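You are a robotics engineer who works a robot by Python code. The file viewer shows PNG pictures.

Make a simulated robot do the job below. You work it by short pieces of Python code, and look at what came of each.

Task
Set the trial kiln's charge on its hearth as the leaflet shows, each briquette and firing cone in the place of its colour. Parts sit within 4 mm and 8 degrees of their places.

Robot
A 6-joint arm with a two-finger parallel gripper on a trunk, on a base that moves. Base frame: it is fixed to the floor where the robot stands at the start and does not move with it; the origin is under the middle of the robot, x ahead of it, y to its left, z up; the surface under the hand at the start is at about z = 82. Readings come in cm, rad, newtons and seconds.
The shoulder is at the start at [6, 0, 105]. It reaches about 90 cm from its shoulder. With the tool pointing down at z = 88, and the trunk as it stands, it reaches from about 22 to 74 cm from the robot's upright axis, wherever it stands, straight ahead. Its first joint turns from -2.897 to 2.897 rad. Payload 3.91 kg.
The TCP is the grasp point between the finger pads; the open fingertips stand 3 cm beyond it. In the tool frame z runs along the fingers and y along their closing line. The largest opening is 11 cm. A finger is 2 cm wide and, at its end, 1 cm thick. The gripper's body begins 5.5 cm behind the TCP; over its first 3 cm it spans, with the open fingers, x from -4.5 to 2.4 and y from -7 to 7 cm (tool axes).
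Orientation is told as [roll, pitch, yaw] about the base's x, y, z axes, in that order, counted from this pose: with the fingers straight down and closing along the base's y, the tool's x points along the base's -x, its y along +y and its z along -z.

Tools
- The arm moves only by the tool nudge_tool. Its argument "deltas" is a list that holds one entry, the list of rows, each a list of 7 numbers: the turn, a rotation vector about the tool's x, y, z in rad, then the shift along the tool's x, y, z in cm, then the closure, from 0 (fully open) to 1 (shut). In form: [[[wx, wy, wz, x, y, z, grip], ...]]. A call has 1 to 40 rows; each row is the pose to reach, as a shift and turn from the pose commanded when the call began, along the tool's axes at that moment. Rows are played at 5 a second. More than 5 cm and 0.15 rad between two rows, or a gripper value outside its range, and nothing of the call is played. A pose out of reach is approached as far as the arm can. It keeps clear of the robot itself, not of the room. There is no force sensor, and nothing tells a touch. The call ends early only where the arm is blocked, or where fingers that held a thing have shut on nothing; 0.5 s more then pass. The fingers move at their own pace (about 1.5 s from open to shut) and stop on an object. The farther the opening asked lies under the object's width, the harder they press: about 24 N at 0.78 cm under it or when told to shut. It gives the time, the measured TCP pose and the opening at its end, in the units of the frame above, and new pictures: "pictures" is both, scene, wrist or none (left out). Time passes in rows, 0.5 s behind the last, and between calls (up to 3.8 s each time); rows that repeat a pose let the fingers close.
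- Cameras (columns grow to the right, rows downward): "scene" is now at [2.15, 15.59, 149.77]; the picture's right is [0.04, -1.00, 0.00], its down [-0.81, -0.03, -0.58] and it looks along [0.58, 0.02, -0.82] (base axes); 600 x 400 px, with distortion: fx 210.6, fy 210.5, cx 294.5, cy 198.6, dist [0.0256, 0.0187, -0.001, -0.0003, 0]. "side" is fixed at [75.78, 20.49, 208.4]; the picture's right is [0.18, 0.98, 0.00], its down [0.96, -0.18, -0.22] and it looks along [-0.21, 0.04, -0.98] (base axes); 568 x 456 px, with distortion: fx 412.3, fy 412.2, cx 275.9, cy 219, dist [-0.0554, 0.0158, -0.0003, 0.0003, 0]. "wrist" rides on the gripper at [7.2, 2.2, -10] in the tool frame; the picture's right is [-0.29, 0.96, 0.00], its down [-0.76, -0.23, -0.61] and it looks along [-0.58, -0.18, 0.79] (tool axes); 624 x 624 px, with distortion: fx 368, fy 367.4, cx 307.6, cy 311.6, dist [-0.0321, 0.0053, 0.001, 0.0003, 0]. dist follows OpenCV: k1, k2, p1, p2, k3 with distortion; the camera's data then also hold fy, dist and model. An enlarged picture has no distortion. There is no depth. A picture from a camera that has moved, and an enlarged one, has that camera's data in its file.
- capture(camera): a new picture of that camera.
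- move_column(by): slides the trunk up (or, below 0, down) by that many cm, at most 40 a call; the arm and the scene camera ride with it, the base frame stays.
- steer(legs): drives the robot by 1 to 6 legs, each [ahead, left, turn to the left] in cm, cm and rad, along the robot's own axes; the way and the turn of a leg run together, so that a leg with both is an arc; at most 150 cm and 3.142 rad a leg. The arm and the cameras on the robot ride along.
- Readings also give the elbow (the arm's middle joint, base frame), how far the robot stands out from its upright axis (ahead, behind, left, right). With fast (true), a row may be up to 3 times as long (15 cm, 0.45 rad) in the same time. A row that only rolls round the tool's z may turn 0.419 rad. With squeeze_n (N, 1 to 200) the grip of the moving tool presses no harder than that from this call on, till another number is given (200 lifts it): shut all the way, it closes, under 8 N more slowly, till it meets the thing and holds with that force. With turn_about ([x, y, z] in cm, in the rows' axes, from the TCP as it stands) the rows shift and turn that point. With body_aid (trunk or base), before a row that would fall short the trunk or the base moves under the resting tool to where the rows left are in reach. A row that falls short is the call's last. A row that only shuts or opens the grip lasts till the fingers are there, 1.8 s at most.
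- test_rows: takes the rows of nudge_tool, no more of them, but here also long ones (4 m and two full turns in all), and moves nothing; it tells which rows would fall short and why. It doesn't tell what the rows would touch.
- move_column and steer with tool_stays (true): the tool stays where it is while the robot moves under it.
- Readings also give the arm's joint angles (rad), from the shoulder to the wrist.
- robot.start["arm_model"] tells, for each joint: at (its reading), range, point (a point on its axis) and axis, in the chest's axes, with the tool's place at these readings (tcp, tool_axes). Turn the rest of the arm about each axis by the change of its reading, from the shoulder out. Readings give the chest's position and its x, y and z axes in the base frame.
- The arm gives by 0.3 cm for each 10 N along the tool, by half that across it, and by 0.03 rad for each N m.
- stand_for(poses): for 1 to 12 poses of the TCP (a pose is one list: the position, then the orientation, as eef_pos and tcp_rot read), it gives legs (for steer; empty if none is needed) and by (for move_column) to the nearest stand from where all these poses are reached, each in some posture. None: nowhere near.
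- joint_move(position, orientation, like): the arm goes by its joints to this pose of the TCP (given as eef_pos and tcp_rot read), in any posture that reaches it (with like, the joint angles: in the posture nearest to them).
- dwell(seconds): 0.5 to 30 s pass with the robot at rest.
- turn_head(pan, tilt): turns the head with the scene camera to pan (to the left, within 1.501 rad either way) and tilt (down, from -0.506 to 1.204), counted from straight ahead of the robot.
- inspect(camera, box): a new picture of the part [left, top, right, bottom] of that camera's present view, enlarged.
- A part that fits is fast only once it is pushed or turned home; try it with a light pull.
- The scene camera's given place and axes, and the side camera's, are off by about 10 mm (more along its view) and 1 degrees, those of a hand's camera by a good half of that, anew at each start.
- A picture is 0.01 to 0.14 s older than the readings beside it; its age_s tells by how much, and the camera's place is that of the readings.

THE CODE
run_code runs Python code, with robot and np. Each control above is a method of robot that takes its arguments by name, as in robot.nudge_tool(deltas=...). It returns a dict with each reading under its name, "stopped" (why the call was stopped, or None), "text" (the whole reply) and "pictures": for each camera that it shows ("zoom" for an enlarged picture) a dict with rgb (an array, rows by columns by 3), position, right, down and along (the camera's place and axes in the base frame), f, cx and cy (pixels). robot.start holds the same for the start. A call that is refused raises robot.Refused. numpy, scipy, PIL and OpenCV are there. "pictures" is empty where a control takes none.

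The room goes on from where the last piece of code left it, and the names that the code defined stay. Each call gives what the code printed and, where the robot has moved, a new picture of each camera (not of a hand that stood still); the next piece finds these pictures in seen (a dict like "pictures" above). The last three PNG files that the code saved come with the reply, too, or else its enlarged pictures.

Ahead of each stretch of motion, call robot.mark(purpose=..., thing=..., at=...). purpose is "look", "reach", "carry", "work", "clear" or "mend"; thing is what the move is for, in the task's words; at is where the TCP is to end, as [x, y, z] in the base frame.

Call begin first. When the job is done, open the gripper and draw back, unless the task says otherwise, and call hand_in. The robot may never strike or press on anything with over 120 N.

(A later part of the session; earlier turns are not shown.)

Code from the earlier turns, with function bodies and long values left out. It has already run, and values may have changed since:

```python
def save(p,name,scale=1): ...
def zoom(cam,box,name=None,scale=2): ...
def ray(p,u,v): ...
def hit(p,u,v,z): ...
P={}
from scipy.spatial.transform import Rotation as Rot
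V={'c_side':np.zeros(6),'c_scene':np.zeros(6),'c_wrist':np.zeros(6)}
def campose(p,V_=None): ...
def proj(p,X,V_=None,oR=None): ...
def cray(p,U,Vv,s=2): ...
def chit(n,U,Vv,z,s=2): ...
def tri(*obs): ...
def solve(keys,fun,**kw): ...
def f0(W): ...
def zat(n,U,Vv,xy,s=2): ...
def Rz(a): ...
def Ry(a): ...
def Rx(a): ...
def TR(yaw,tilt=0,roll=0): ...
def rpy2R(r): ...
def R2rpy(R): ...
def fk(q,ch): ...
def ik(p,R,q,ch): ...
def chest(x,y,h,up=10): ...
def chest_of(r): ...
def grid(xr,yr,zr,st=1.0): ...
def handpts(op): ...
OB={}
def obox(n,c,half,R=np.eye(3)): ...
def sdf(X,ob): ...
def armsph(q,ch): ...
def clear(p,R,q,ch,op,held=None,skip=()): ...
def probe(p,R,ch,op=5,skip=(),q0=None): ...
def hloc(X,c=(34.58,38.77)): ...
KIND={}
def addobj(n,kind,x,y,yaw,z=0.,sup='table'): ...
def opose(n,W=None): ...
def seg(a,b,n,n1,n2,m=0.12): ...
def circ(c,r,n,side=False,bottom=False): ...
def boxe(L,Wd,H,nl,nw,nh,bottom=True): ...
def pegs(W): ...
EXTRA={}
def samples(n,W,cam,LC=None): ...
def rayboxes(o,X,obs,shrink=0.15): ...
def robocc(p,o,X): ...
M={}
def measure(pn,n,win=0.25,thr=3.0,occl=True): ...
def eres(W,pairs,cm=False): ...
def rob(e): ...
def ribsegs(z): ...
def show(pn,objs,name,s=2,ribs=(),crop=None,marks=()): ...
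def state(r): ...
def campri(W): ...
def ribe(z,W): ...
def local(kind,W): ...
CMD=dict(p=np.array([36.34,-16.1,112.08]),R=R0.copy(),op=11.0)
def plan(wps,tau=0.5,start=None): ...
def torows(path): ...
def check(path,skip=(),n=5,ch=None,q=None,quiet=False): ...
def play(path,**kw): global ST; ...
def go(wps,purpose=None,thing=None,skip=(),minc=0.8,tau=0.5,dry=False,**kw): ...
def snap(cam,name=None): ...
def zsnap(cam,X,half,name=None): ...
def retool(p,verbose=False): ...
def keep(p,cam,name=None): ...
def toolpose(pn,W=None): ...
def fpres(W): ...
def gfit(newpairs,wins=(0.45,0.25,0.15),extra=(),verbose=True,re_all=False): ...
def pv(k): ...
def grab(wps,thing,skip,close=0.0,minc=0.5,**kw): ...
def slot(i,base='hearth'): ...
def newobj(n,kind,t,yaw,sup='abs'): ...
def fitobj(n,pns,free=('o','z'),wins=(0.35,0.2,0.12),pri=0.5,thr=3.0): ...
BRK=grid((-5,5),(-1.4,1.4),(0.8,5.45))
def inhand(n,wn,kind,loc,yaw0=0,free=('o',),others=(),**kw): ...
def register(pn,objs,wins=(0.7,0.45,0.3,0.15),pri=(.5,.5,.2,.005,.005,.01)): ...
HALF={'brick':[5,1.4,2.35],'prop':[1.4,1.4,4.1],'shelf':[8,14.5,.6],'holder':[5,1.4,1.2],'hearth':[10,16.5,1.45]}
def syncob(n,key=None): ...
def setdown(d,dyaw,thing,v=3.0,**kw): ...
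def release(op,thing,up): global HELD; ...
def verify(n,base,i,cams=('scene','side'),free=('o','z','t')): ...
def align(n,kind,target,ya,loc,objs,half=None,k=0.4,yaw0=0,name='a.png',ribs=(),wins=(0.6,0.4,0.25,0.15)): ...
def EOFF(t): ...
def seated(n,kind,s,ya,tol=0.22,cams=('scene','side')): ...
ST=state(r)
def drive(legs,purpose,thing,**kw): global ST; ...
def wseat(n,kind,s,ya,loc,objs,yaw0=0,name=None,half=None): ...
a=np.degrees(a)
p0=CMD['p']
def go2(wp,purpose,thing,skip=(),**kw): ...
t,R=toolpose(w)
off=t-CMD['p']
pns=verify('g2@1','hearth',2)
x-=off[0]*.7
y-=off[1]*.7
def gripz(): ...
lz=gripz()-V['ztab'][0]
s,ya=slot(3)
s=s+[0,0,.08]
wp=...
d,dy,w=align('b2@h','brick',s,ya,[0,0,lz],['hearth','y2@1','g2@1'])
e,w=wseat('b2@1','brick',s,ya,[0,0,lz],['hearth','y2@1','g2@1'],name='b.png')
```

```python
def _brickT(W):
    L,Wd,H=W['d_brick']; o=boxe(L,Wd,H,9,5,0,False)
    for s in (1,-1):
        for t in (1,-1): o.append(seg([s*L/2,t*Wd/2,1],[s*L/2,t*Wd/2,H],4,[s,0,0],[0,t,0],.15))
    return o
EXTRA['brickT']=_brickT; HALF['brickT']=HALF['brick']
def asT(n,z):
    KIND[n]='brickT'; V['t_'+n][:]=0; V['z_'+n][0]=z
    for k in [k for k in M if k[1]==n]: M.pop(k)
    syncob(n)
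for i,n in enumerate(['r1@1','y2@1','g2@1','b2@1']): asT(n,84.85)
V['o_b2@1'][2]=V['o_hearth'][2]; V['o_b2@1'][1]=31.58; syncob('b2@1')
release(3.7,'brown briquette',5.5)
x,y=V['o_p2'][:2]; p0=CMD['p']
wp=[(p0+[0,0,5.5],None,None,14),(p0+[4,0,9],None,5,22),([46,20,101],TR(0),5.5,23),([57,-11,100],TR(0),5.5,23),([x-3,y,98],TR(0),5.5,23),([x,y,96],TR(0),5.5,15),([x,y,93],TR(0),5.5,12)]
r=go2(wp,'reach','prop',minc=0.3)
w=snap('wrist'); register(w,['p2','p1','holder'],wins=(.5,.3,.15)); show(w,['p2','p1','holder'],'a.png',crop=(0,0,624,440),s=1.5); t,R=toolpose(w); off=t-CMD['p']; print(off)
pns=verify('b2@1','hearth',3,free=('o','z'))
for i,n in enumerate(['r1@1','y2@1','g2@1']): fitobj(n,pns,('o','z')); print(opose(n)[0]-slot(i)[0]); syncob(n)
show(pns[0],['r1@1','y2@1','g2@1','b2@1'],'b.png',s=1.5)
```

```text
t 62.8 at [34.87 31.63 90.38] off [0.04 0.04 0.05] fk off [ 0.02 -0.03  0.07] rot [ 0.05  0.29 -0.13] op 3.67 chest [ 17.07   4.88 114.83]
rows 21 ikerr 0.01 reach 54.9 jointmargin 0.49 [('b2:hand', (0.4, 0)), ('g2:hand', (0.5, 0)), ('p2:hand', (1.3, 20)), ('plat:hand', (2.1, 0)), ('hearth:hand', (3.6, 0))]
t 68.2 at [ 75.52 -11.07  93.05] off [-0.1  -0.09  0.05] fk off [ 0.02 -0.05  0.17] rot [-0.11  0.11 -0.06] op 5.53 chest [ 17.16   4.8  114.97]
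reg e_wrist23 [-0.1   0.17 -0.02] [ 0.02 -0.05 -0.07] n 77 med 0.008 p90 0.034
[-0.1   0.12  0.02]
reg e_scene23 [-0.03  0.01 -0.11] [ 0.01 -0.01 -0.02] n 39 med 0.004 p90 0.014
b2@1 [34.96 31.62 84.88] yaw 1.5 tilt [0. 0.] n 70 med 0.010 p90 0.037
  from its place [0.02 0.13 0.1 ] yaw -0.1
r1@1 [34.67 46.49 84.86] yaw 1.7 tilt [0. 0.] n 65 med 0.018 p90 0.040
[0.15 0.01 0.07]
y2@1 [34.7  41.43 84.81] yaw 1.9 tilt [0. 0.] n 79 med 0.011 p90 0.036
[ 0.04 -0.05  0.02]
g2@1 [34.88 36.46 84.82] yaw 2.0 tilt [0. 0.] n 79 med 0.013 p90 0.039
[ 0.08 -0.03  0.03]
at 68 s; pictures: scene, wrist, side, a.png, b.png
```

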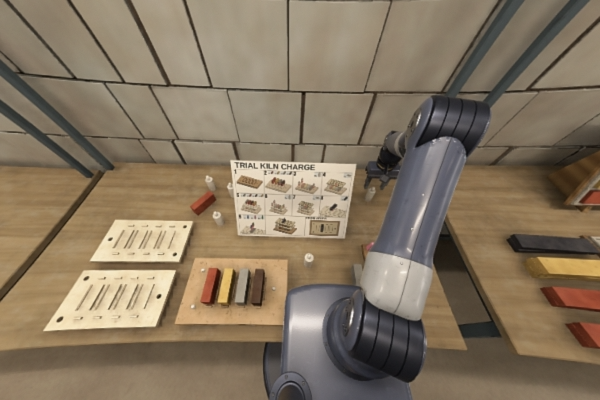

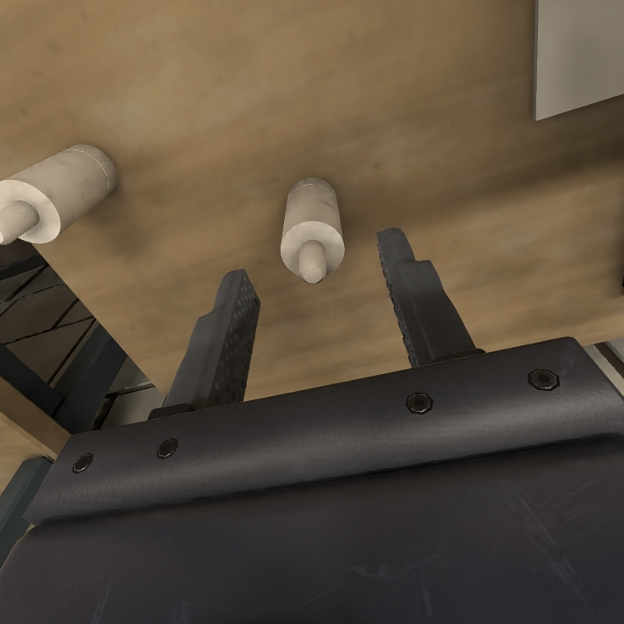

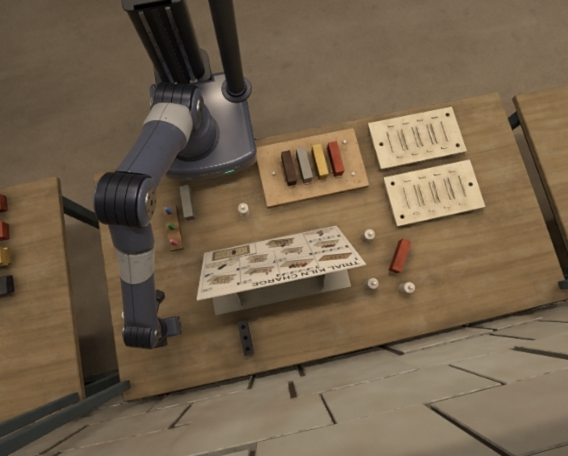

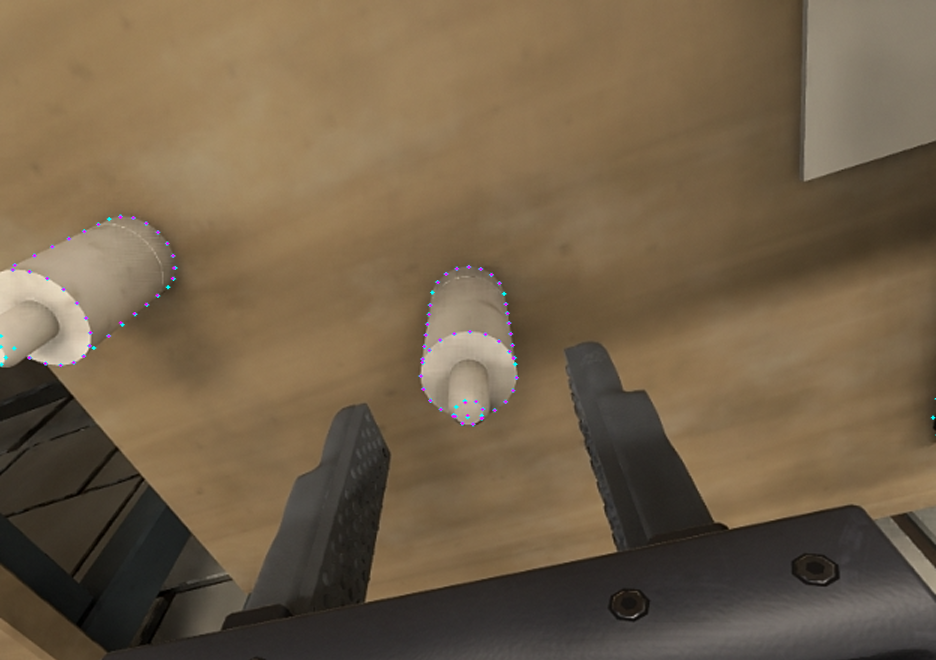

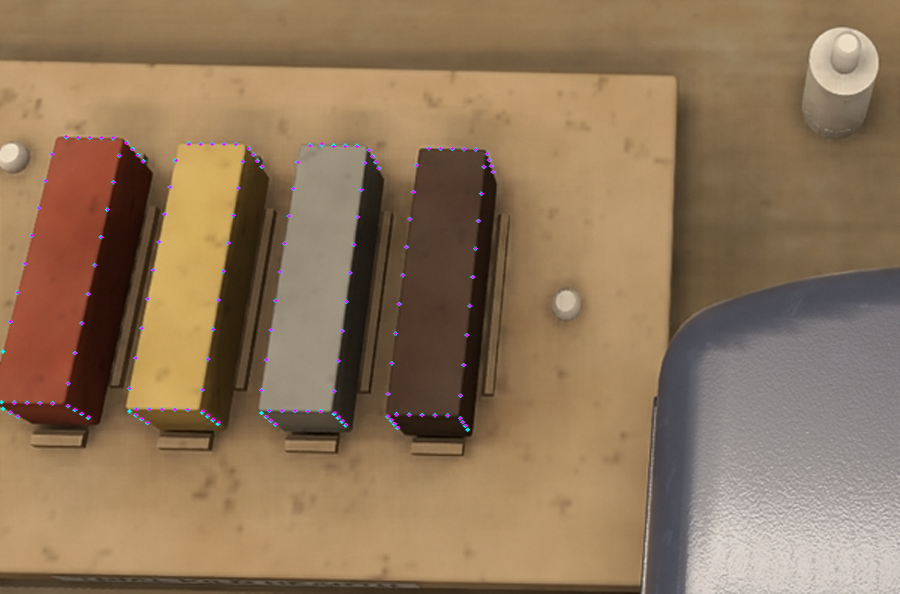

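```python
def peg(i,base='hearth'):
    t,R=opose(base); x,y=pegs(V)[i]; z=V['d_hearth'][2]+.08 if base=='hearth' else V['d_shelf'][2]; return t+R@[x,y,z]
x-=off[0]*.7; y-=off[1]*.7
r=grab([([x,y,87.95],TR(0),5.0,9)],'prop',['p2']); assert 2.7<ST['op']<3.2
lz=gripz()-V['ztab'][0]; print(lz); wg=snap('wrist'); l=inhand('p2@g',wg,'prop',[0,0,lz])
PRP=grid((-1.4,1.4),(-1.4,1.4),(-2,6.05)); HELD=PRP; OB.pop('p2'); s=peg(1); Rp=TR(75); q_=s-Rp@[l[0],l[1],0]
wp=[([x,y,91],None,None,12),([x-5,y,98],TR(2),None,20),([55,-9,100],TR(15),None,23),([45,24,101],TR(45),None,23),([q_[0]+1,q_[1]-1.5,99],Rp,None,23),([q_[0],q_[1],96.5],Rp,None,14),([q_[0],q_[1],92.7],Rp,None,10)]
r=go2(wp,'carry','prop',skip=['table'])
d,dy,w=align('p2@h','prop',s,0,[l[0],l[1],lz],['hearth','shA','r1@1'])
t_=zsnap('side',s+[0,0,4],9); s_=zsnap('scene',s+[0,0,4],9); fitobj('p2@h',[w,t_],('o','z','t')); print(s-opose('p2@h')[0]); show(t_,['p2@h'],'b.png',s=1.5); show(s_,['p2@h'],'c.png',s=1.5)
```

```text
rows 5 ikerr 0.01 reach 55.3 jointmargin 0.92 [('table:hand', (3.0, 4)), ('p1:hand', (4.9, 4)), ('leaf:hand', (6.6, 0)), ('leaf:arm', (7.8, 3)), ('pole:arm', (8.6, 4))]
t 70.3 at [ 75.59 -10.94  88.1 ] off [-0.1   0.12  0.15] fk off [-0.11 -0.    0.1 ] rot [-0.11  0.23 -0.06] op 2.89 chest [ 17.17   4.8  114.96]
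6.1829897726589
p2@g [ 75.72 -11.05  81.84] yaw -0.7 tilt [0. 0.] n 27 med 0.010 p90 0.056
  in tool [-0.09 -0.03  6.18] dyaw -0.6
rows 26 ikerr 0.01 reach 55.1 jointmargin 0.47 [('r1:held', (1.4, 23)), ('r1:hand', (1.5, 25)), ('hearth:held', (1.9, 25)), ('pole:arm', (2.9, 23)), ('y2:held', (3.8, 20))]
t 76.6 at [28.77 50.91 92.91] off [-0.08  0.    0.21] fk off [0.02 0.01 0.26] rot [-0.14  0.16  0.11] op 2.89 chest [ 17.02   4.99 114.99]
reg e_wrist25 [ 0.01 -0.03  0.1 ] [-0.03 -0.01 -0.09] n 51 med 0.015 p90 0.026
p2@h [28.94 50.99 86.73] yaw 75.0 tilt [0. 0.] n 27 med 0.011 p90 0.045
  in tool [-0.1  -0.04  6.18] dyaw -0.1
  to go [-0.03  0.   -1.86] dyaw 0.0 lag [0.02 0.08 0.17]
p2@h [28.9  50.94 86.89] yaw 70.5 tilt [ 0.52 -0.04] n 30 med 0.010 p90 0.042
[ 0.    0.05 -2.02]
at 77 s; pictures: scene, wrist, side, a.png, b.png, c.png
```

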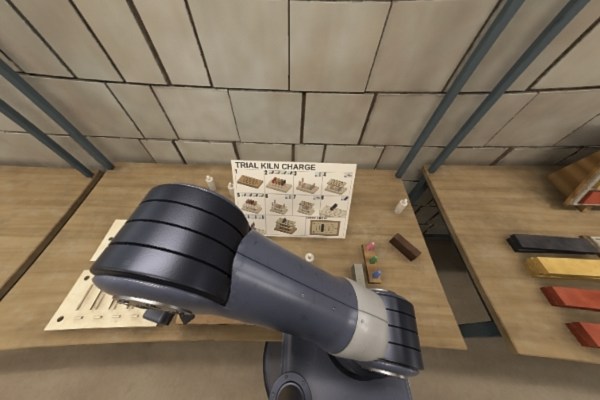

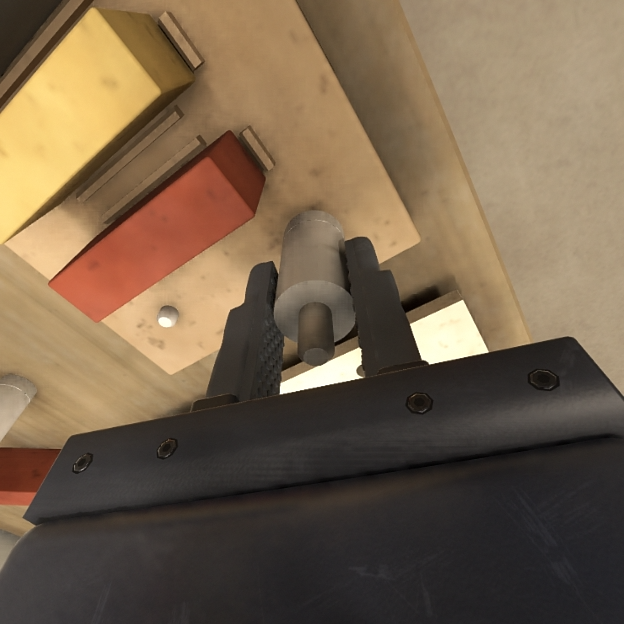

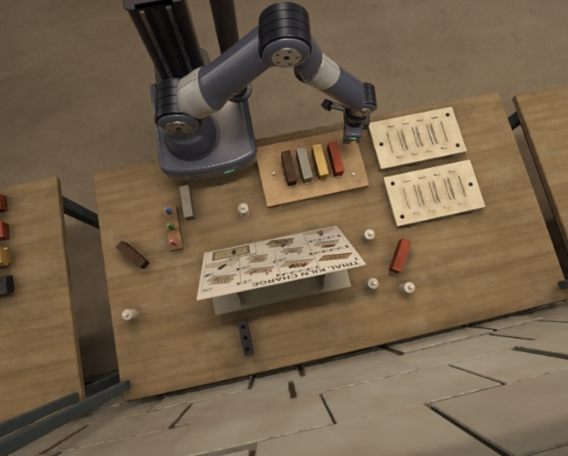

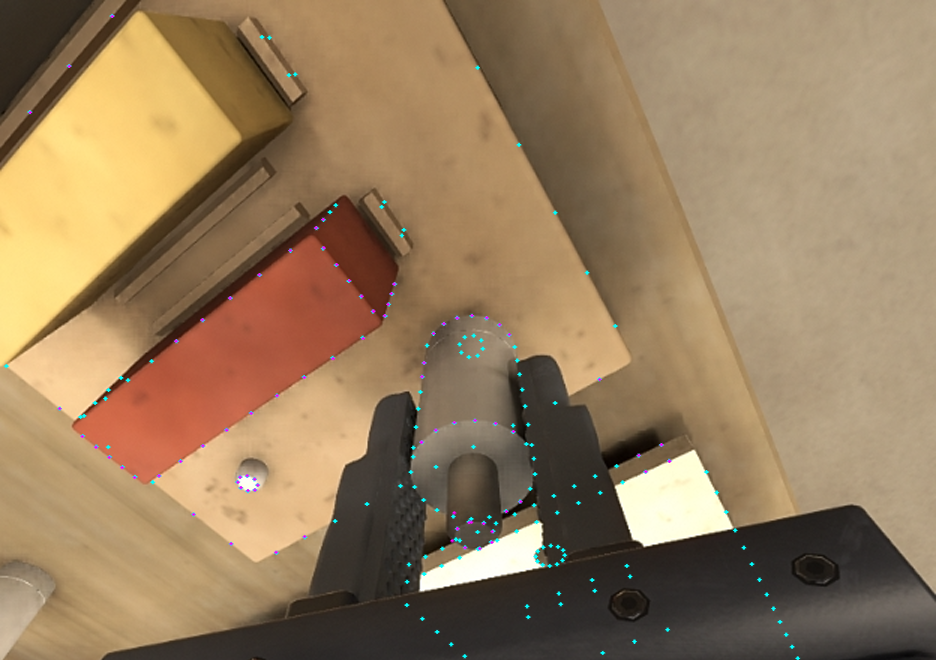

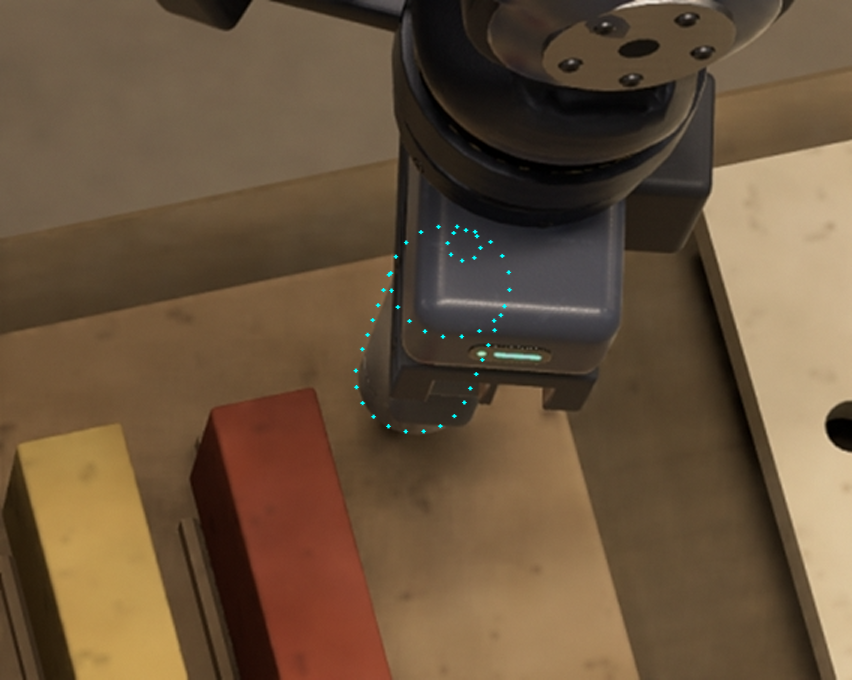

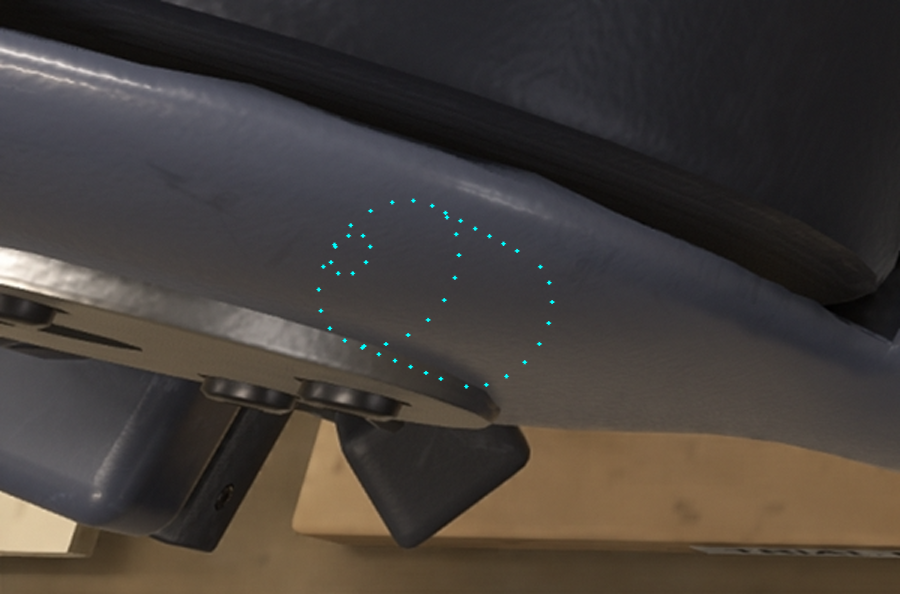

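```python
r=setdown([0,0.04,-1.95],0,'prop',v=2.5)
e,w=wseat('p2@1','prop',s,0,[l[0],l[1],lz],['hearth','shA','r1@1'],name='a.png')
fitobj('p2@1',[w],('o','z')); print(opose('p2@1')[0]-s)
```

```text
t 78.1 at [28.86 51.05 91.  ] off [0.01 0.1  0.25] fk off [0.04 0.06 0.4 ] rot [-0.14  0.16  0.11] op 2.89 chest [ 17.02   4.99 114.99]
reg e_wrist26 [ 0.03 -0.09  0.05] [ 0.14 -0.02 -0.09] n 55 med 0.009 p90 0.023
p2@1 [29.   51.03 84.81] yaw 75.0 tilt [0. 0.] n 26 med 0.011 p90 0.054
  in tool [-0.08 -0.05  6.18] dyaw -0.0
  to go [-0.1  -0.04  0.06] dyaw 0.0 lag [0.07 0.13 0.26]
p2@1 [28.99 51.02 84.84] yaw 75.0 tilt [0. 0.] n 26 med 0.010 p90 0.047
[ 0.09  0.03 -0.03]
at 78 s; pictures: scene, wrist, side, a.png
```

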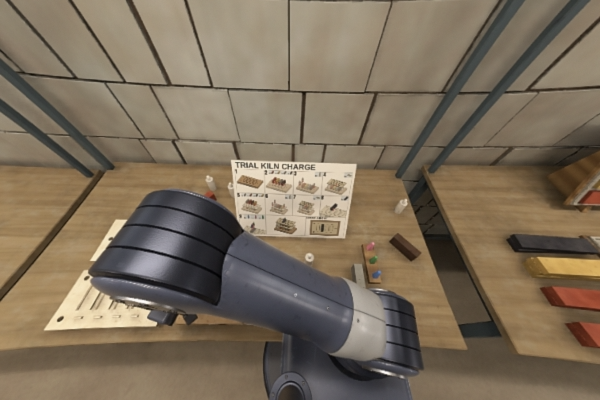

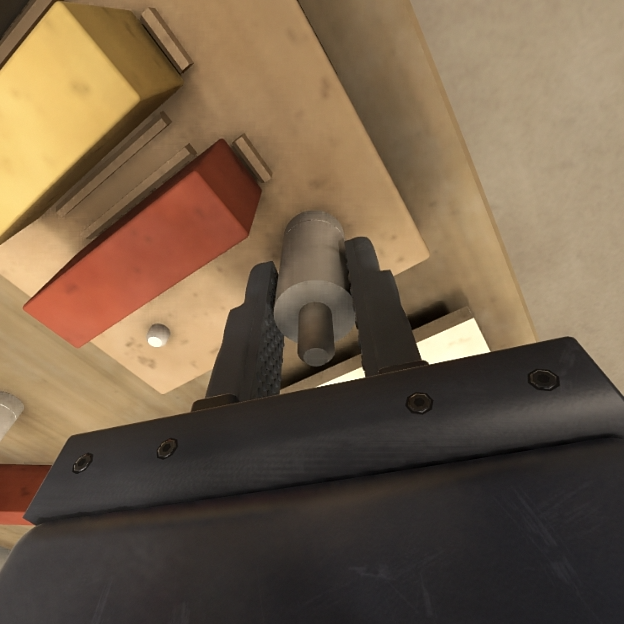

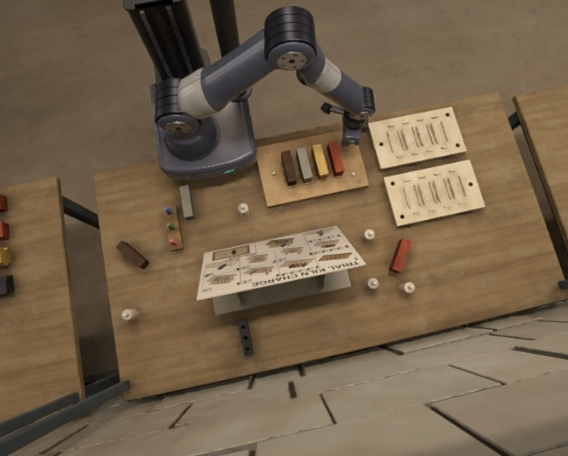

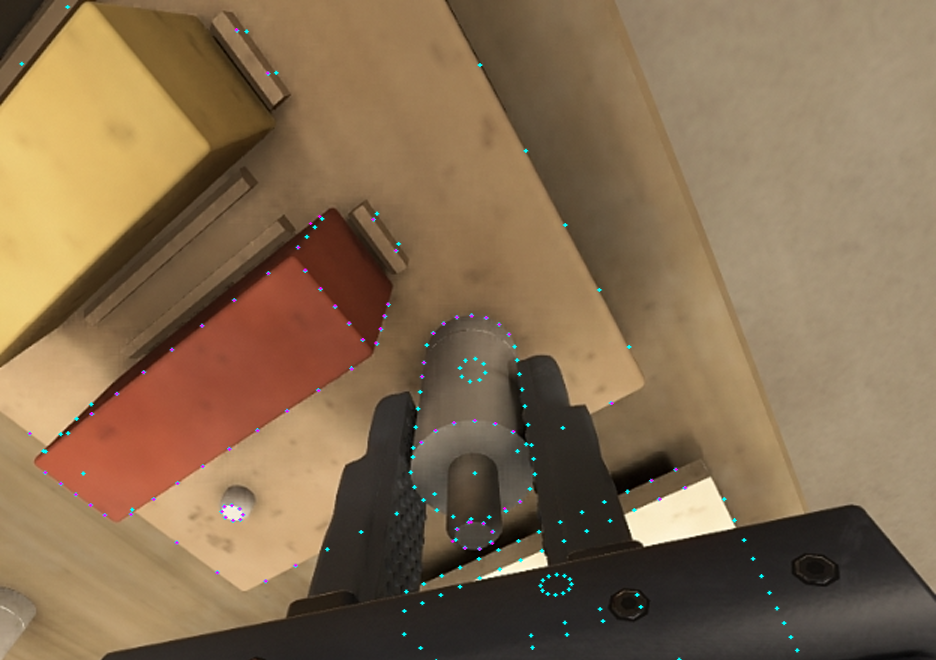

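```python
release(4.6,'prop',7.5); V['o_p2@1'][2]=np.radians(75); syncob('p2@1')
x,y=V['o_p1'][:2]; p0=CMD['p']; x+=.08; y-=.08
wp=[(p0+[0,0,7.5],None,None,15),(p0+[3,-4,9.5],TR(70),5,22),([46,20,101],TR(40),5.5,23),([58,-12,100],TR(10),5.5,23),([x-2,y+2,98],TR(0),5.5,23),([x,y,96],TR(0),5.5,15),([x,y,93],TR(0),5.5,12)]
r=go2(wp,'reach','prop',minc=0.5)
w=snap('wrist'); register(w,['p1'],wins=(.5,.3,.15),pri=(.3,.3,.1,.002,.002,.002)); t,R=toolpose(w); off=t-CMD['p']; print(off)
def vprop(n,s,base='hearth',name=None,cams=('scene','side')):
    pns=[zsnap(c,s+[0,0,3],13) for c in cams]
    for pn in pns:
        if P[pn]['cam']=='scene': register(pn,[base],wins=(.4,.25,.15),pri=(.2,.2,.15,.002,.002,.003))
    fitobj(n,pns,('o','z','t')); print('  from its place',opose(n)[0]-s); syncob(n)
    if name: show(pns[0],[n],name,s=1.5)
    return pns
vprop('p2@1',peg(1),name='b.png')
assert np.abs(off).max()<0.3
x,y=V['o_p1'][:2]-off[:2]*.8
r=grab([([x,y,87.95],TR(0),5.0,9)],'prop',['p1']); assert 2.7<ST['op']<3.2
lz=gripz()-V['ztab'][0]; print(lz); wg=snap('wrist'); l=inhand('p1@g',wg,'prop',[0,0,lz])
HELD=PRP; OB.pop('p1'); s=peg(0); Rp=TR(75); q_=s-Rp@[l[0],l[1],0]
wp=[([x,y,91],None,None,12),([x-4,y+3,98],TR(2),None,20),([55,-9,100],TR(15),None,23),([46,24,101],TR(45),None,23),([q_[0]+1,q_[1]-1.5,99],Rp,None,23),([q_[0],q_[1],96.5],Rp,None,14),([q_[0],q_[1],92.6],Rp,None,10)]
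r=go2(wp,'carry','prop',skip=['table'])
d,dy,w=align('p1@h','prop',s,0,[l[0],l[1],lz],['hearth','shA','shB','r1@1','p2@1'])
```

```text
t 78.9 at [28.92 51.09 90.97] off [0.07 0.14 0.22] fk off [0.04 0.13 0.39] rot [-0.17  0.04  0.11] op 4.63 chest [ 17.02   4.99 114.99]
rows 25 ikerr 0.01 reach 54.6 jointmargin 0.49 [('p2:hand', (0.8, 1)), ('p1:hand', (1.2, 24)), ('r1:hand', (1.3, 0)), ('pole:arm', (3.0, 1)), ('hearth:hand', (4.1, 0))]
t 84.9 at [ 70.04 -22.67  93.08] off [-0.02  0.09  0.08] fk off [-0.08  0.18  0.04] rot [0.06 0.   0.06] op 5.55 chest [ 17.12   4.84 114.82]
reg e_wrist28 [-0.04  0.12  0.03] [-0.04  0.02  0.  ] n 46 med 0.007 p90 0.023
[-0.09  0.19  0.07]
reg e_scene28 [ 0.01  0.03 -0.1 ] [-0.01  0.02 -0.03] n 20 med 0.004 p90 0.015
p2@1 [28.96 51.03 84.84] yaw 75.0 tilt [-0.09  0.06] n 91 med 0.016 p90 0.037
  from its place [ 0.05  0.04 -0.03]
rows 5 ikerr 0.00 reach 54.8 jointmargin 0.93 [('table:hand', (3.0, 4)), ('pole:arm', (8.6, 4)), ('b1:hand', (10.4, 4)), ('post:hand', (13.4, 0)), ('table2:hand', (13.6, 4))]
t 87.0 at [ 69.91 -22.6   88.13] off [-0.14  0.23  0.18] fk off [-0.04  0.2   0.13] rot [0.   0.34 0.  ] op 2.91 chest [ 17.13   4.83 114.81]
6.201994868144638
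p1@g [ 70.01 -22.75  81.83] yaw -6.9 tilt [0. 0.] n 31 med 0.010 p90 0.062
  in tool [-0.03 -0.03  6.2 ] dyaw -6.9
rows 25 ikerr 0.01 reach 54.7 jointmargin 0.50 [('hearth:held', (1.8, 24)), ('r1:held', (1.8, 24)), ('r1:hand', (2.3, 24)), ('y2:held', (4.0, 19)), ('p3:held', (4.6, 12))]
t 93.2 at [39.74 51.46 92.72] off [-0.09  0.18  0.12] fk off [-0.02  0.27  0.2 ] rot [-0.18 -0.01 -0.11] op 2.91 chest [ 17.04   5.04 114.9 ]
reg e_wrist30 [ 0.03 -0.01  0.02] [0.07 0.04 0.03] n 93 med 0.010 p90 0.026
p1@h [39.85 51.43 86.45] yaw 68.9 tilt [0. 0.] n 29 med 0.017 p90 0.076
  in tool [-0.02 -0.02  6.2 ] dyaw -6.1
  to go [ 0.02 -0.12 -1.59] dyaw 0.0 lag [-0.04  0.22  0.04]
at 93 s; pictures: scene, wrist, side, b.png, a.png
```

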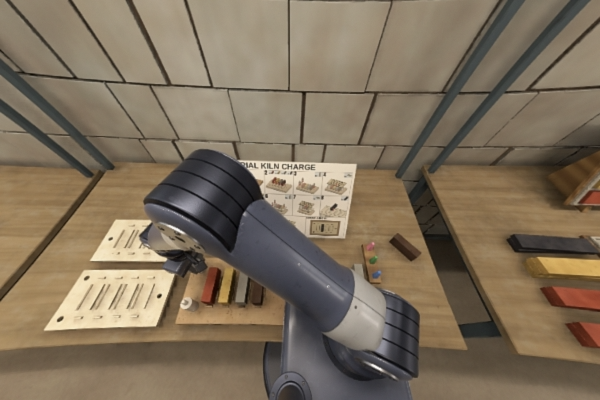

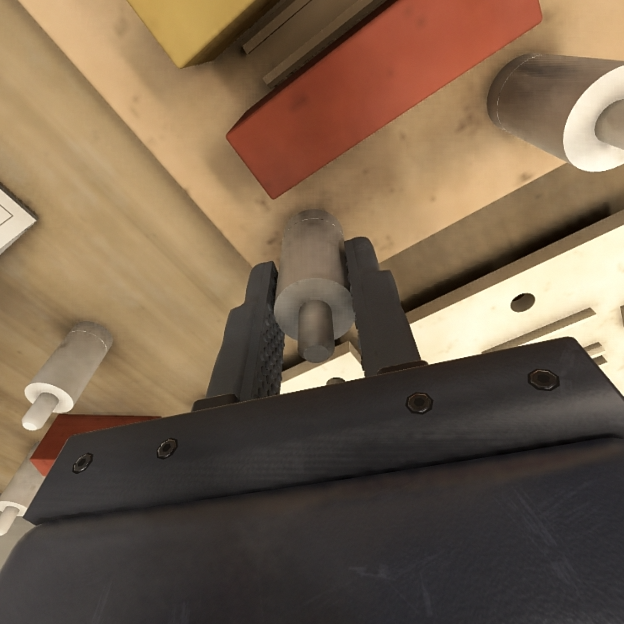

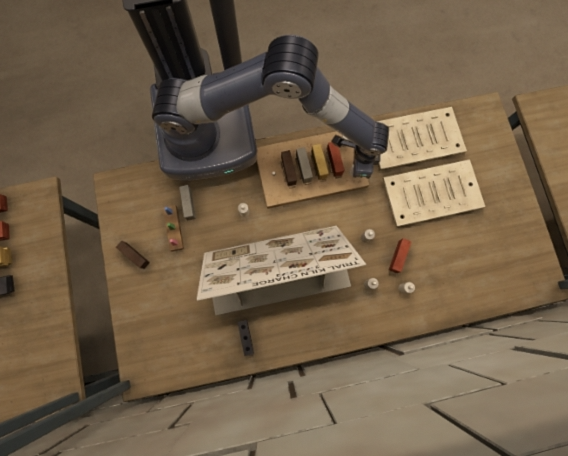

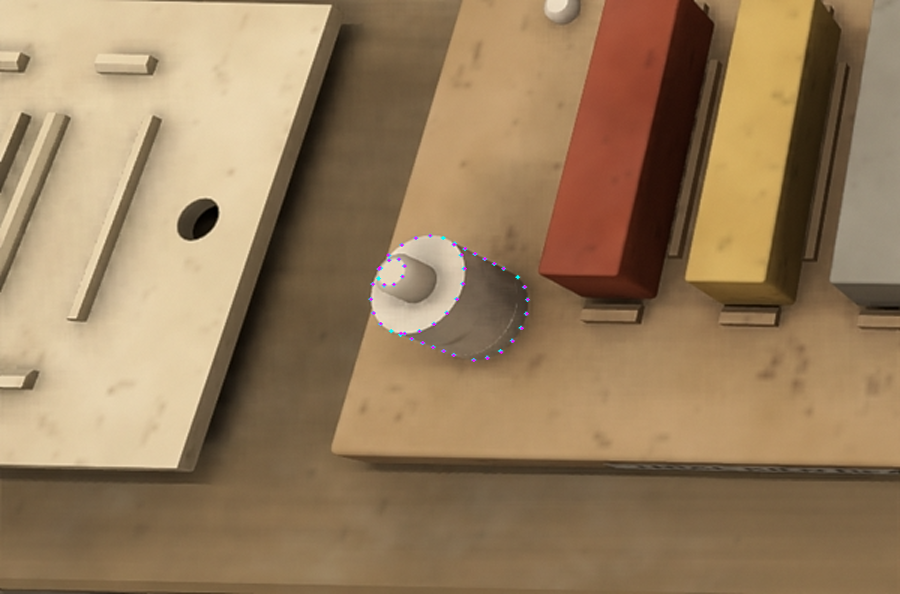

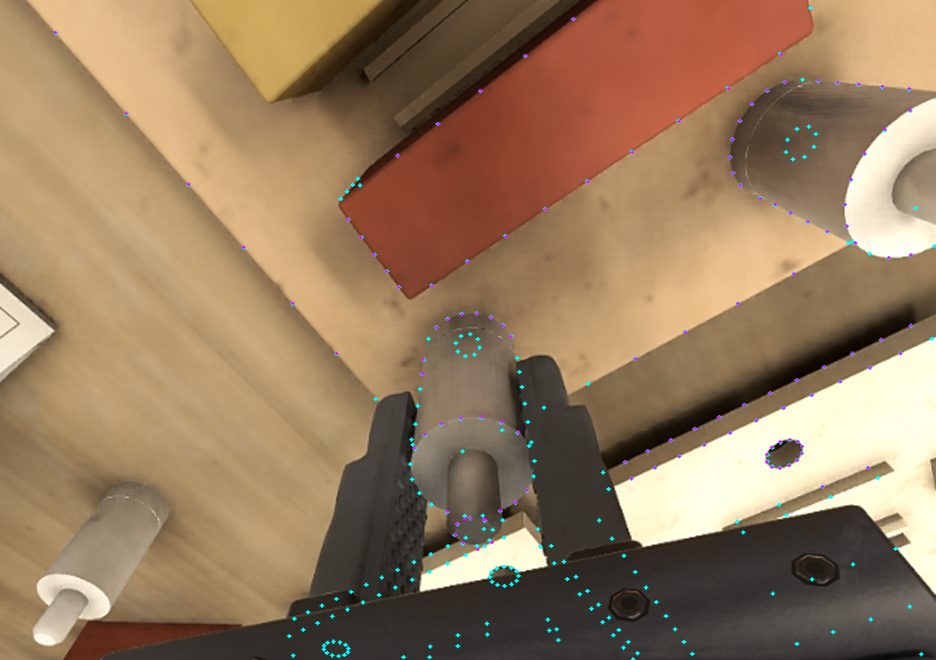

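```python
r=setdown([0.0,-0.1,-1.72],0,'prop',v=2.5)
e,w=wseat('p1@1','prop',s,0,[l[0],l[1],lz],['hearth','shA','shB','r1@1','p2@1']); assert np.abs(e).max()<0.2
release(4.6,'prop',8); V['o_p1@1'][2]=np.radians(75); syncob('p1@1')
for st in ((4.5,30,0),(5,33,0),(3,30,0)):
    ch=chest(*st); print(st)
    probe([45,15.6,88],TR(-60),ch,skip=['p3']); probe(peg(2)+[0,0,6.2],TR(-80),ch,4.6); probe([31.2,74.8,88],TR(91.6),ch,8.5,skip=['shA']); probe([34.7,39,95.3],TR(91.6),ch,8.5)
    probe([52.37,-20.15,87.4],TR(40.7),ch,skip=['b1']); probe([67.64,59.8,87.4],TR(-33),ch,skip=['r2']); probe([59.9,51.3,88],TR(0),ch,skip=['p4']); probe(slot(1)[0]+[0,0,13],TR(1.6),ch,4);probe([27.7,.66,87.4],TR(-74),ch,skip=['y1'])
```

```text
t 94.4 at [39.77 51.18 91.26] off [-0.06 -0.    0.38] fk off [-0.03  0.21  0.33] rot [-0.19  0.17 -0.06] op 2.91 chest [ 17.04   5.03 114.9 ]
reg e_wrist31 [ 0.01 -0.08 -0.01] [ 0.06 -0.1   0.01] n 85 med 0.011 p90 0.021
p1@1 [39.85 51.22 84.9 ] yaw 65.1 tilt [0. 0.] n 28 med 0.015 p90 0.062
  in tool [-0.   -0.02  6.2 ] dyaw -9.8
  to go [ 0.02  0.09 -0.03] dyaw 0.0 lag [-0.03  0.17  0.32]
t 95.0 at [39.81 51.27 91.03] off [-0.02  0.09  0.15] fk off [0.06 0.17 0.21] rot [-0.32  0.14 -0.17] op 4.61 chest [ 17.04   5.03 114.89]
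(4.5, 30, 0)
[45.  15.6 88. ] d=37.9 e=0.00 [ 0.39  0.88  0.    1.83 -0.    0.43  0.65] [('table:hand', 3.0), ('hearth:hand', 5.1), ('leafback:hand', 5.7), ('leaf:hand', 6.7)]
[35.08 26.82 91.07] d=25.0 e=0.01 [ 0.13  0.68  0.    2.25 -0.    0.21  1.27] [('b2:hand', 1.9), ('hearth:hand', 3.3), ('plat:hand', 5.6), ('table:hand', 6.1)]
[31.2 74.8 88. ] d=49.8 e=0.00 [-1.14  1.04  0.    1.4   0.    0.71 -0.46] [('table:hand', 3.0), ('shB:hand', 5.6), ('pole:arm', 6.0), ('p2:hand', 12.2)]
[34.7 39.  95.3] d=25.8 e=0.00 [-0.36  0.52  0.    2.22 -0.    0.4  -1.24] [('g2:hand', 2.8), ('y2:hand', 2.8), ('plat:hand', 5.5), ('b2:hand', 5.7)]
[ 52.37 -20.15  87.4 ] d=65.7 e=0.00 [ 0.87  1.41  0.    0.55 -0.    1.18 -1.58] [('table:hand', 2.4), ('cP:hand', 6.7), ('cG:hand', 7.2), ('rack:hand', 7.8)]
[67.64 59.8  87.4 ] d=64.8 e=0.00 [-0.48  1.38  0.    0.62 -0.    1.14  1.06] [('table:hand', 2.4), ('p4:hand', 3.7), ('p6:hand', 4.9), ('p5:hand', 7.3)]
[59.9 51.3 88. ] d=54.2 e=0.00 [-0.41  1.11  0.    1.21 -0.    0.82  0.41] [('leaf:hand', 1.0), ('table:hand', 3.0), ('leaf:arm', 5.4), ('r2:hand', 5.9)]
[34.66 41.48 97.79] d=27.0 e=0.00 [-0.44  0.44  0.    2.18 -0.    0.51  0.42] [('r1:hand', 5.3), ('y2:hand', 5.3), ('g2:hand', 5.3), ('p2:hand', 6.3)]
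[27.7   0.66 87.4 ] d=34.7 e=0.01 [ 1.04  0.87  0.    1.94 -0.    0.33  0.25] [('g1:hand', 2.4), ('table:hand', 2.4), ('pole:arm', 8.6), ('cB:hand', 9.2)]
(5, 33, 0)
[45.  15.6 88. ] d=38.7 e=0.00 [ 0.47  0.89  0.    1.8  -0.    0.45  0.58] [('table:hand', 3.0), ('hearth:hand', 5.1), ('leafback:hand', 5.7), ('leaf:hand', 6.7)]
[35.08 26.82 91.07] d=25.1 e=0.01 [ 0.25  0.68  0.    2.24 -0.    0.22  1.15] [('b2:hand', 1.9), ('hearth:hand', 3.3), ('plat:hand', 5.1), ('table:hand', 6.1)]
[31.2 74.8 88. ] d=46.9 e=0.00 [-1.12  0.99  0.    1.51  0.    0.64 -0.48] [('table:hand', 3.0), ('shB:hand', 5.6), ('pole:arm', 6.2), ('p2:hand', 12.2)]
[34.7 39.  95.3] d=24.5 e=0.00 [-0.25  0.51  0.    2.26 -0.    0.37 -1.35] [('g2:hand', 2.8), ('y2:hand', 2.8), ('plat:hand', 5.1), ('b2:hand', 5.7)]
[ 52.37 -20.15  87.4 ] d=67.7 e=0.00 [ 0.91  1.5   0.    0.37 -0.    1.28 -1.62] [('table:hand', 2.4), ('cP:hand', 6.7), ('cG:hand', 7.2), ('rack:hand', 7.8)]
[67.64 59.8  87.4 ] d=63.0 e=0.00 [-0.44  1.33  0.    0.74 -0.    1.07  1.02] [('table:hand', 2.4), ('p4:hand', 3.7), ('p6:hand', 4.9), ('p5:hand', 7.3)]
[59.9 51.3 88. ] d=52.6 e=0.00 [-0.36  1.08  0.    1.28 -0.    0.78  0.36] [('leaf:hand', 1.0), ('table:hand', 3.0), ('leaf:arm', 5.4), ('r2:hand', 5.9)]
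[34.66 41.48 97.79] d=25.4 e=0.00 [-0.34  0.42  0.    2.23 -0.    0.49  0.32] [('r1:hand', 5.3), ('y2:hand', 5.3), ('g2:hand', 5.3), ('p2:hand', 6.3)]
[27.7   0.66 87.4 ] d=37.1 e=0.00 [ 1.09  0.89  0.    1.86 -0.    0.39  0.2 ] [('g1:hand', 2.4), ('table:hand', 2.4), ('pole:arm', 8.6), ('cB:hand', 9.2)]
(3, 30, 0)
[45.  15.6 88. ] d=39.3 e=0.00 [ 0.38  0.9   0.    1.79 -0.    0.46  0.67] [('table:hand', 3.0), ('hearth:hand', 5.1), ('leafback:hand', 5.7), ('leaf:hand', 6.7)]
[35.08 26.82 91.07] d=26.5 e=0.00 [ 0.12  0.69  0.    2.2  -0.    0.25  1.28] [('b2:hand', 1.9), ('hearth:hand', 3.3), ('table:hand', 6.1), ('g2:hand', 6.7)]
[31.2 74.8 88. ] d=50.4 e=0.00 [-1.11  1.05  0.    1.37  0.    0.72 -0.49] [('table:hand', 3.0), ('shB:hand', 5.6), ('pole:arm', 6.3), ('p2:hand', 12.2)]
[34.7 39.  95.3] d=27.2 e=0.00 [-0.34  0.54  0.    2.18 -0.    0.43 -1.26] [('g2:hand', 2.8), ('y2:hand', 2.8), ('b2:hand', 5.7), ('r1:hand', 5.8)]
[ 52.37 -20.15  87.4 ] d=66.7 e=0.00 [ 0.86  1.45  0.    0.47 -0.    1.22 -1.57] [('table:hand', 2.4), ('cP:hand', 6.7), ('cG:hand', 7.2), ('rack:hand', 7.8)]
[67.64 59.8  87.4 ] d=66.1 e=0.00 [-0.47  1.43  0.    0.51 -0.    1.2   1.05] [('table:hand', 2.4), ('p4:hand', 3.7), ('p6:hand', 4.9), ('p5:hand', 7.3)]
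[59.9 51.3 88. ] d=55.5 e=0.00 [-0.4   1.14  0.    1.15 -0.    0.86  0.4 ] [('leaf:hand', 1.0), ('table:hand', 3.0), ('leaf:arm', 5.4), ('r2:hand', 5.9)]
[34.66 41.48 97.79] d=28.3 e=0.00 [-0.42  0.47  0.    2.14 -0.    0.53  0.39] [('r1:hand', 5.3), ('y2:hand', 5.3), ('g2:hand', 5.3), ('p2:hand', 6.3)]
[27.7   0.66 87.4 ] d=35.5 e=0.01 [ 1.    0.88  0.    1.91 -0.    0.35  0.29] [('g1:hand', 2.4), ('table:hand', 2.4), ('pole:arm', 8.6), ('cB:hand', 9.2)]
at 95 s; pictures: scene, wrist, side
```

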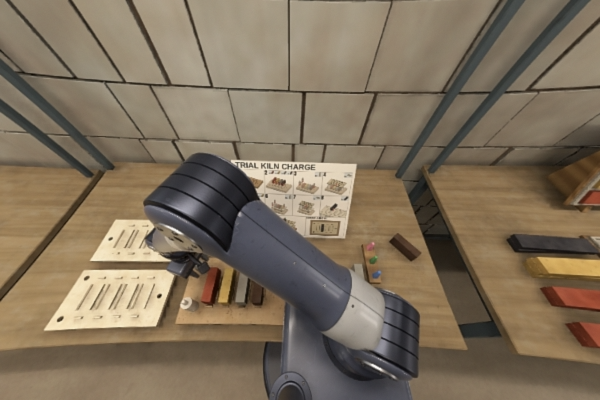

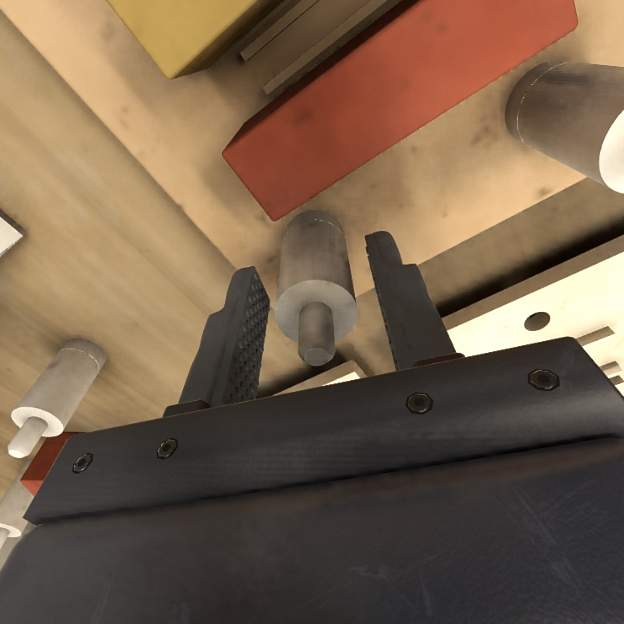

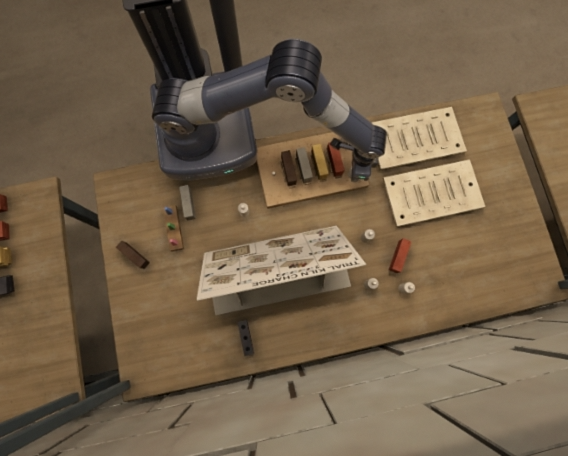

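```python
x,y=V['o_p3'][:2]; p0=CMD['p']
wp=[(p0+[0,0,7.5],None,None,15),(p0+[2,-4,9],TR(78),5,22),([x,y+4,99],TR(88),5.5,23),([x,y,96],TR(90),5.5,15)]
r=go2(wp,'reach','prop',minc=0.5)
r=drive([[-12.5,4,0],[-0.6,21,0]],'reach','prop',tool_stays=True)
def relocate(objs,name='a.png'):
    w=snap('wrist'); retool(P[w],True); register(w,objs,pri=(.5,.5,.15,.003,.003,.01)); t,R=toolpose(w); print('tool',t,t-CMD['p'],np.degrees(Rot.from_matrix(R@CMD['R'].T).as_rotvec()))
    show(w,objs,name,crop=(0,0,624,440),s=1.5); return w
w=relocate(['p3','hearth','g1','b2@1','y1'])
```

```text
rows 13 ikerr 0.00 reach 49.2 jointmargin 0.39 [('p1:hand', (0.9, 1)), ('r1:hand', (2.7, 0)), ('p3:hand', (3.2, 12)), ('hearth:hand', (4.2, 0)), ('plat:hand', (4.7, 12))]
t 98.0 at [44.97 15.55 96.29] off [-0.04 -0.03  0.29] fk off [ 0.02 -0.05  0.33] rot [0.17 0.23 0.18] op 5.29 chest [ 17.05   4.92 114.98]
time_s: 106.0
eef_pos: [45.17, 16.1, 96.28]
tcp_rot: [0.003, 0.001, 1.578]
opening: 5.29
joint angles: [0.386, 0.667, 0.0, 1.827, -0.002, 0.649, -1.958]
elbow: [28.8, 22.77, 145.47]
trunk travel left (down, up): [-58.9, 0.1]
robot x, y, heading: [3.77, 30.29, 0.002]
stands out: [47.0, 29.6, 29.6, 29.6]
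chest position: [4.02, 30.19, 114.83]
chest axes: [[1.0, 0.0031, -0.0007], [-0.0031, 1.0, -0.0001], [0.0007, 0.0001, 1.0]]
head pan, tilt: [0.035, 0.953]
off [0.16 0.52 0.28] [-0.06  0.17  0.41] stopped None
cam [0.22 0.68 0.16] [0.05 0.12 0.43] eef [0.16 0.52 0.28] [-0.06  0.17  0.41] fk [0.23 0.38 0.17] [-0.03  0.13  0.35]
reg e_wrist34 [0.02 0.13 0.2 ] [-0.16  0.02 -0.08] n 67 med 0.011 p90 0.059
tool [45.16 16.08 96.32] [0.15 0.5  0.32] [-0.17  0.16  0.32]
at 106 s; pictures: scene, wrist, side, a.png
```

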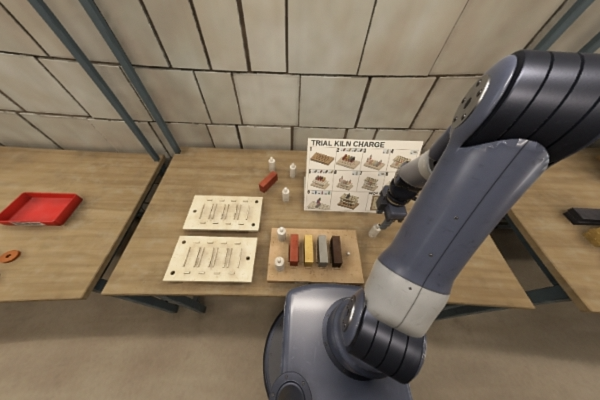

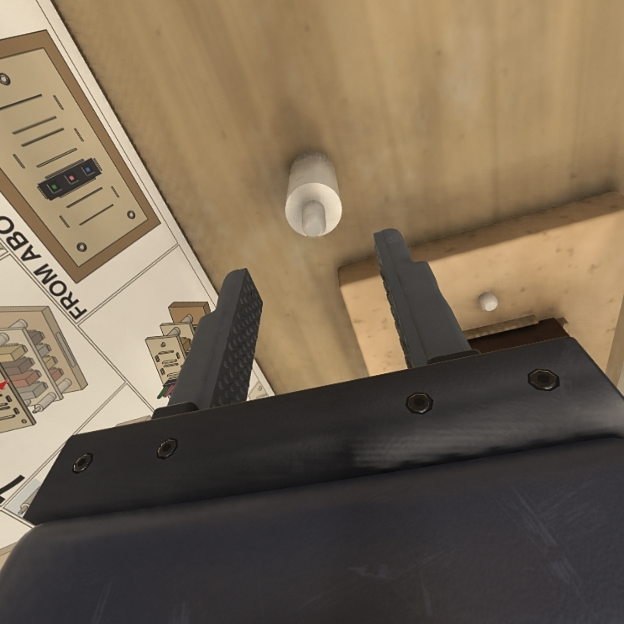

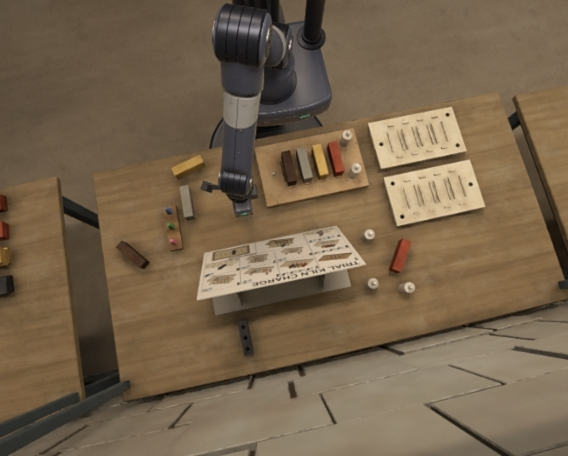

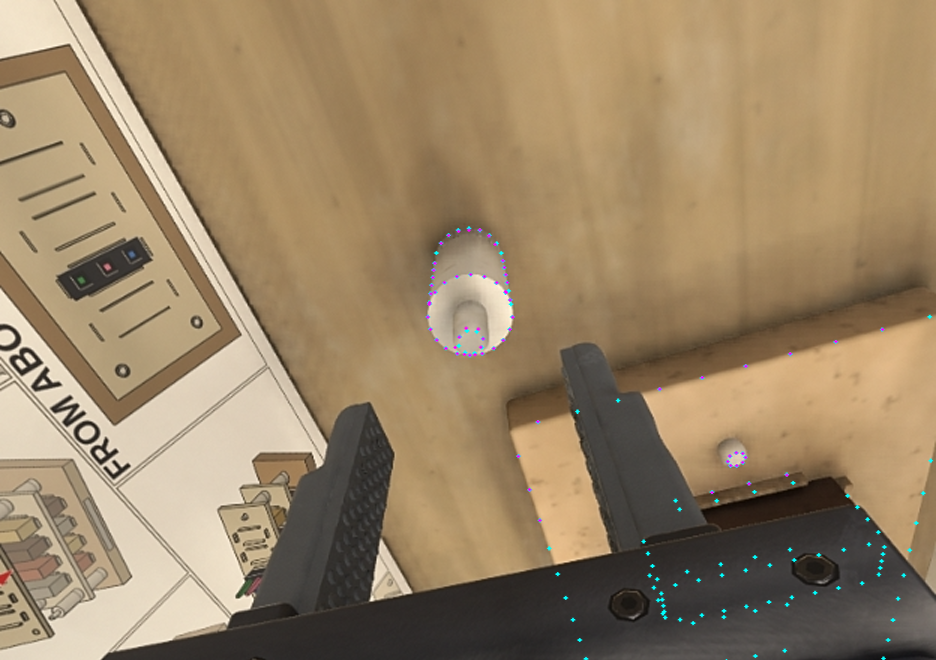

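```python
CMD['p']=np.array([45.18,16.09,96.15]); CMD['R']=Rz(np.radians(.3))@CMD['R']
vprop('p1@1',peg(0),name='b.png')
r=go([([x,y,93],TR(90),5.2,10),([x,y,87.95],TR(90),5.0,9)],'reach','prop',skip=['p3'],tau=0.4)
assert np.abs(ST['p']-CMD['p'])[:2].max()<0.3
r=play([(CMD['p'],CMD['R'],0.0)]); assert 2.7<ST['op']<3.2
lz=gripz()-V['ztab'][0]; print(lz); wg=snap('wrist'); l=inhand('p3@g',wg,'prop',[0,0,lz])
HELD=PRP; OB.pop('p3'); s=peg(2); Rp=TR(91); q_=s-Rp@[l[0],l[1],0]
wp=[([x,y,92],None,None,12),([x-2,y+2,95],None,None,18),([q_[0]+.5,q_[1]-.5,95],Rp,None,18),([q_[0],q_[1],92.6],Rp,None,9)]
r=go2(wp,'carry','prop',skip=['table'])
d,dy,w=align('p3@h','prop',s,0,[l[0],l[1],lz],['hearth','b2@1','g2@1'],k=1)
```

```text
reg e_scene34 [ 0.04 -0.05 -0.05] [-0.01  0.02 -0.02] n 19 med 0.005 p90 0.010
p1@1 [39.9  51.23 84.88] yaw 74.9 tilt [-0.06  0.11] n 91 med 0.014 p90 0.038
  from its place [ 0.03 -0.08  0.02]
rows 7 ikerr 0.01 reach 38.5 jointmargin 0.82 [('table:hand', (3.0, 6)), ('leafback:hand', (6.0, 6)), ('hearth:hand', (6.1, 6)), ('leaf:hand', (6.7, 6)), ('pole:arm', (8.6, 6))]
t 108.3 at [44.89 15.69 87.92] off [-0.12  0.11 -0.03] fk off [-0.07  0.02 -0.07] rot [0.11 0.29 0.01] op 4.99 chest [  4.03  30.18 114.83]
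t 109.1 at [44.84 15.69 87.94] off [-0.17  0.11 -0.01] fk off [-0.07  0.01 -0.01] rot [0.11 0.29 0.01] op 2.92 chest [  4.03  30.17 114.83]
6.093152416726596
p3@g [44.93 15.63 81.83] yaw 90.6 tilt [0. 0.] n 30 med 0.014 p90 0.076
  in tool [ 0.06 -0.04  6.09] dyaw 0.6
rows 10 ikerr 0.01 reach 38.3 jointmargin 0.42 [('hearth:held', (1.8, 9)), ('b2:held', (1.9, 9)), ('b2:hand', (2.3, 9)), ('hearth:hand', (4.8, 9)), ('leafback:hand', (6.0, 0))]
t 111.4 at [34.9  26.94 92.81] off [-0.13  0.06  0.21] fk off [-0.1  -0.04  0.11] rot [-0.35  0.17 -0.24] op 2.92 chest [  4.01  30.21 114.83]
reg e_wrist37 [ 0.1  -0.09  0.18] [ 0.08  0.14 -0.07] n 32 med 0.005 p90 0.016
p3@h [35.06 26.79 86.77] yaw 91.1 tilt [0. 0.] n 29 med 0.021 p90 0.055
  in tool [ 0.04 -0.04  6.09] dyaw 0.3
  to go [ 0.02  0.03 -1.91] dyaw 0.0 lag [-0.11  0.08  0.12]
at 111 s; pictures: scene, wrist, side, b.png, a.png
```

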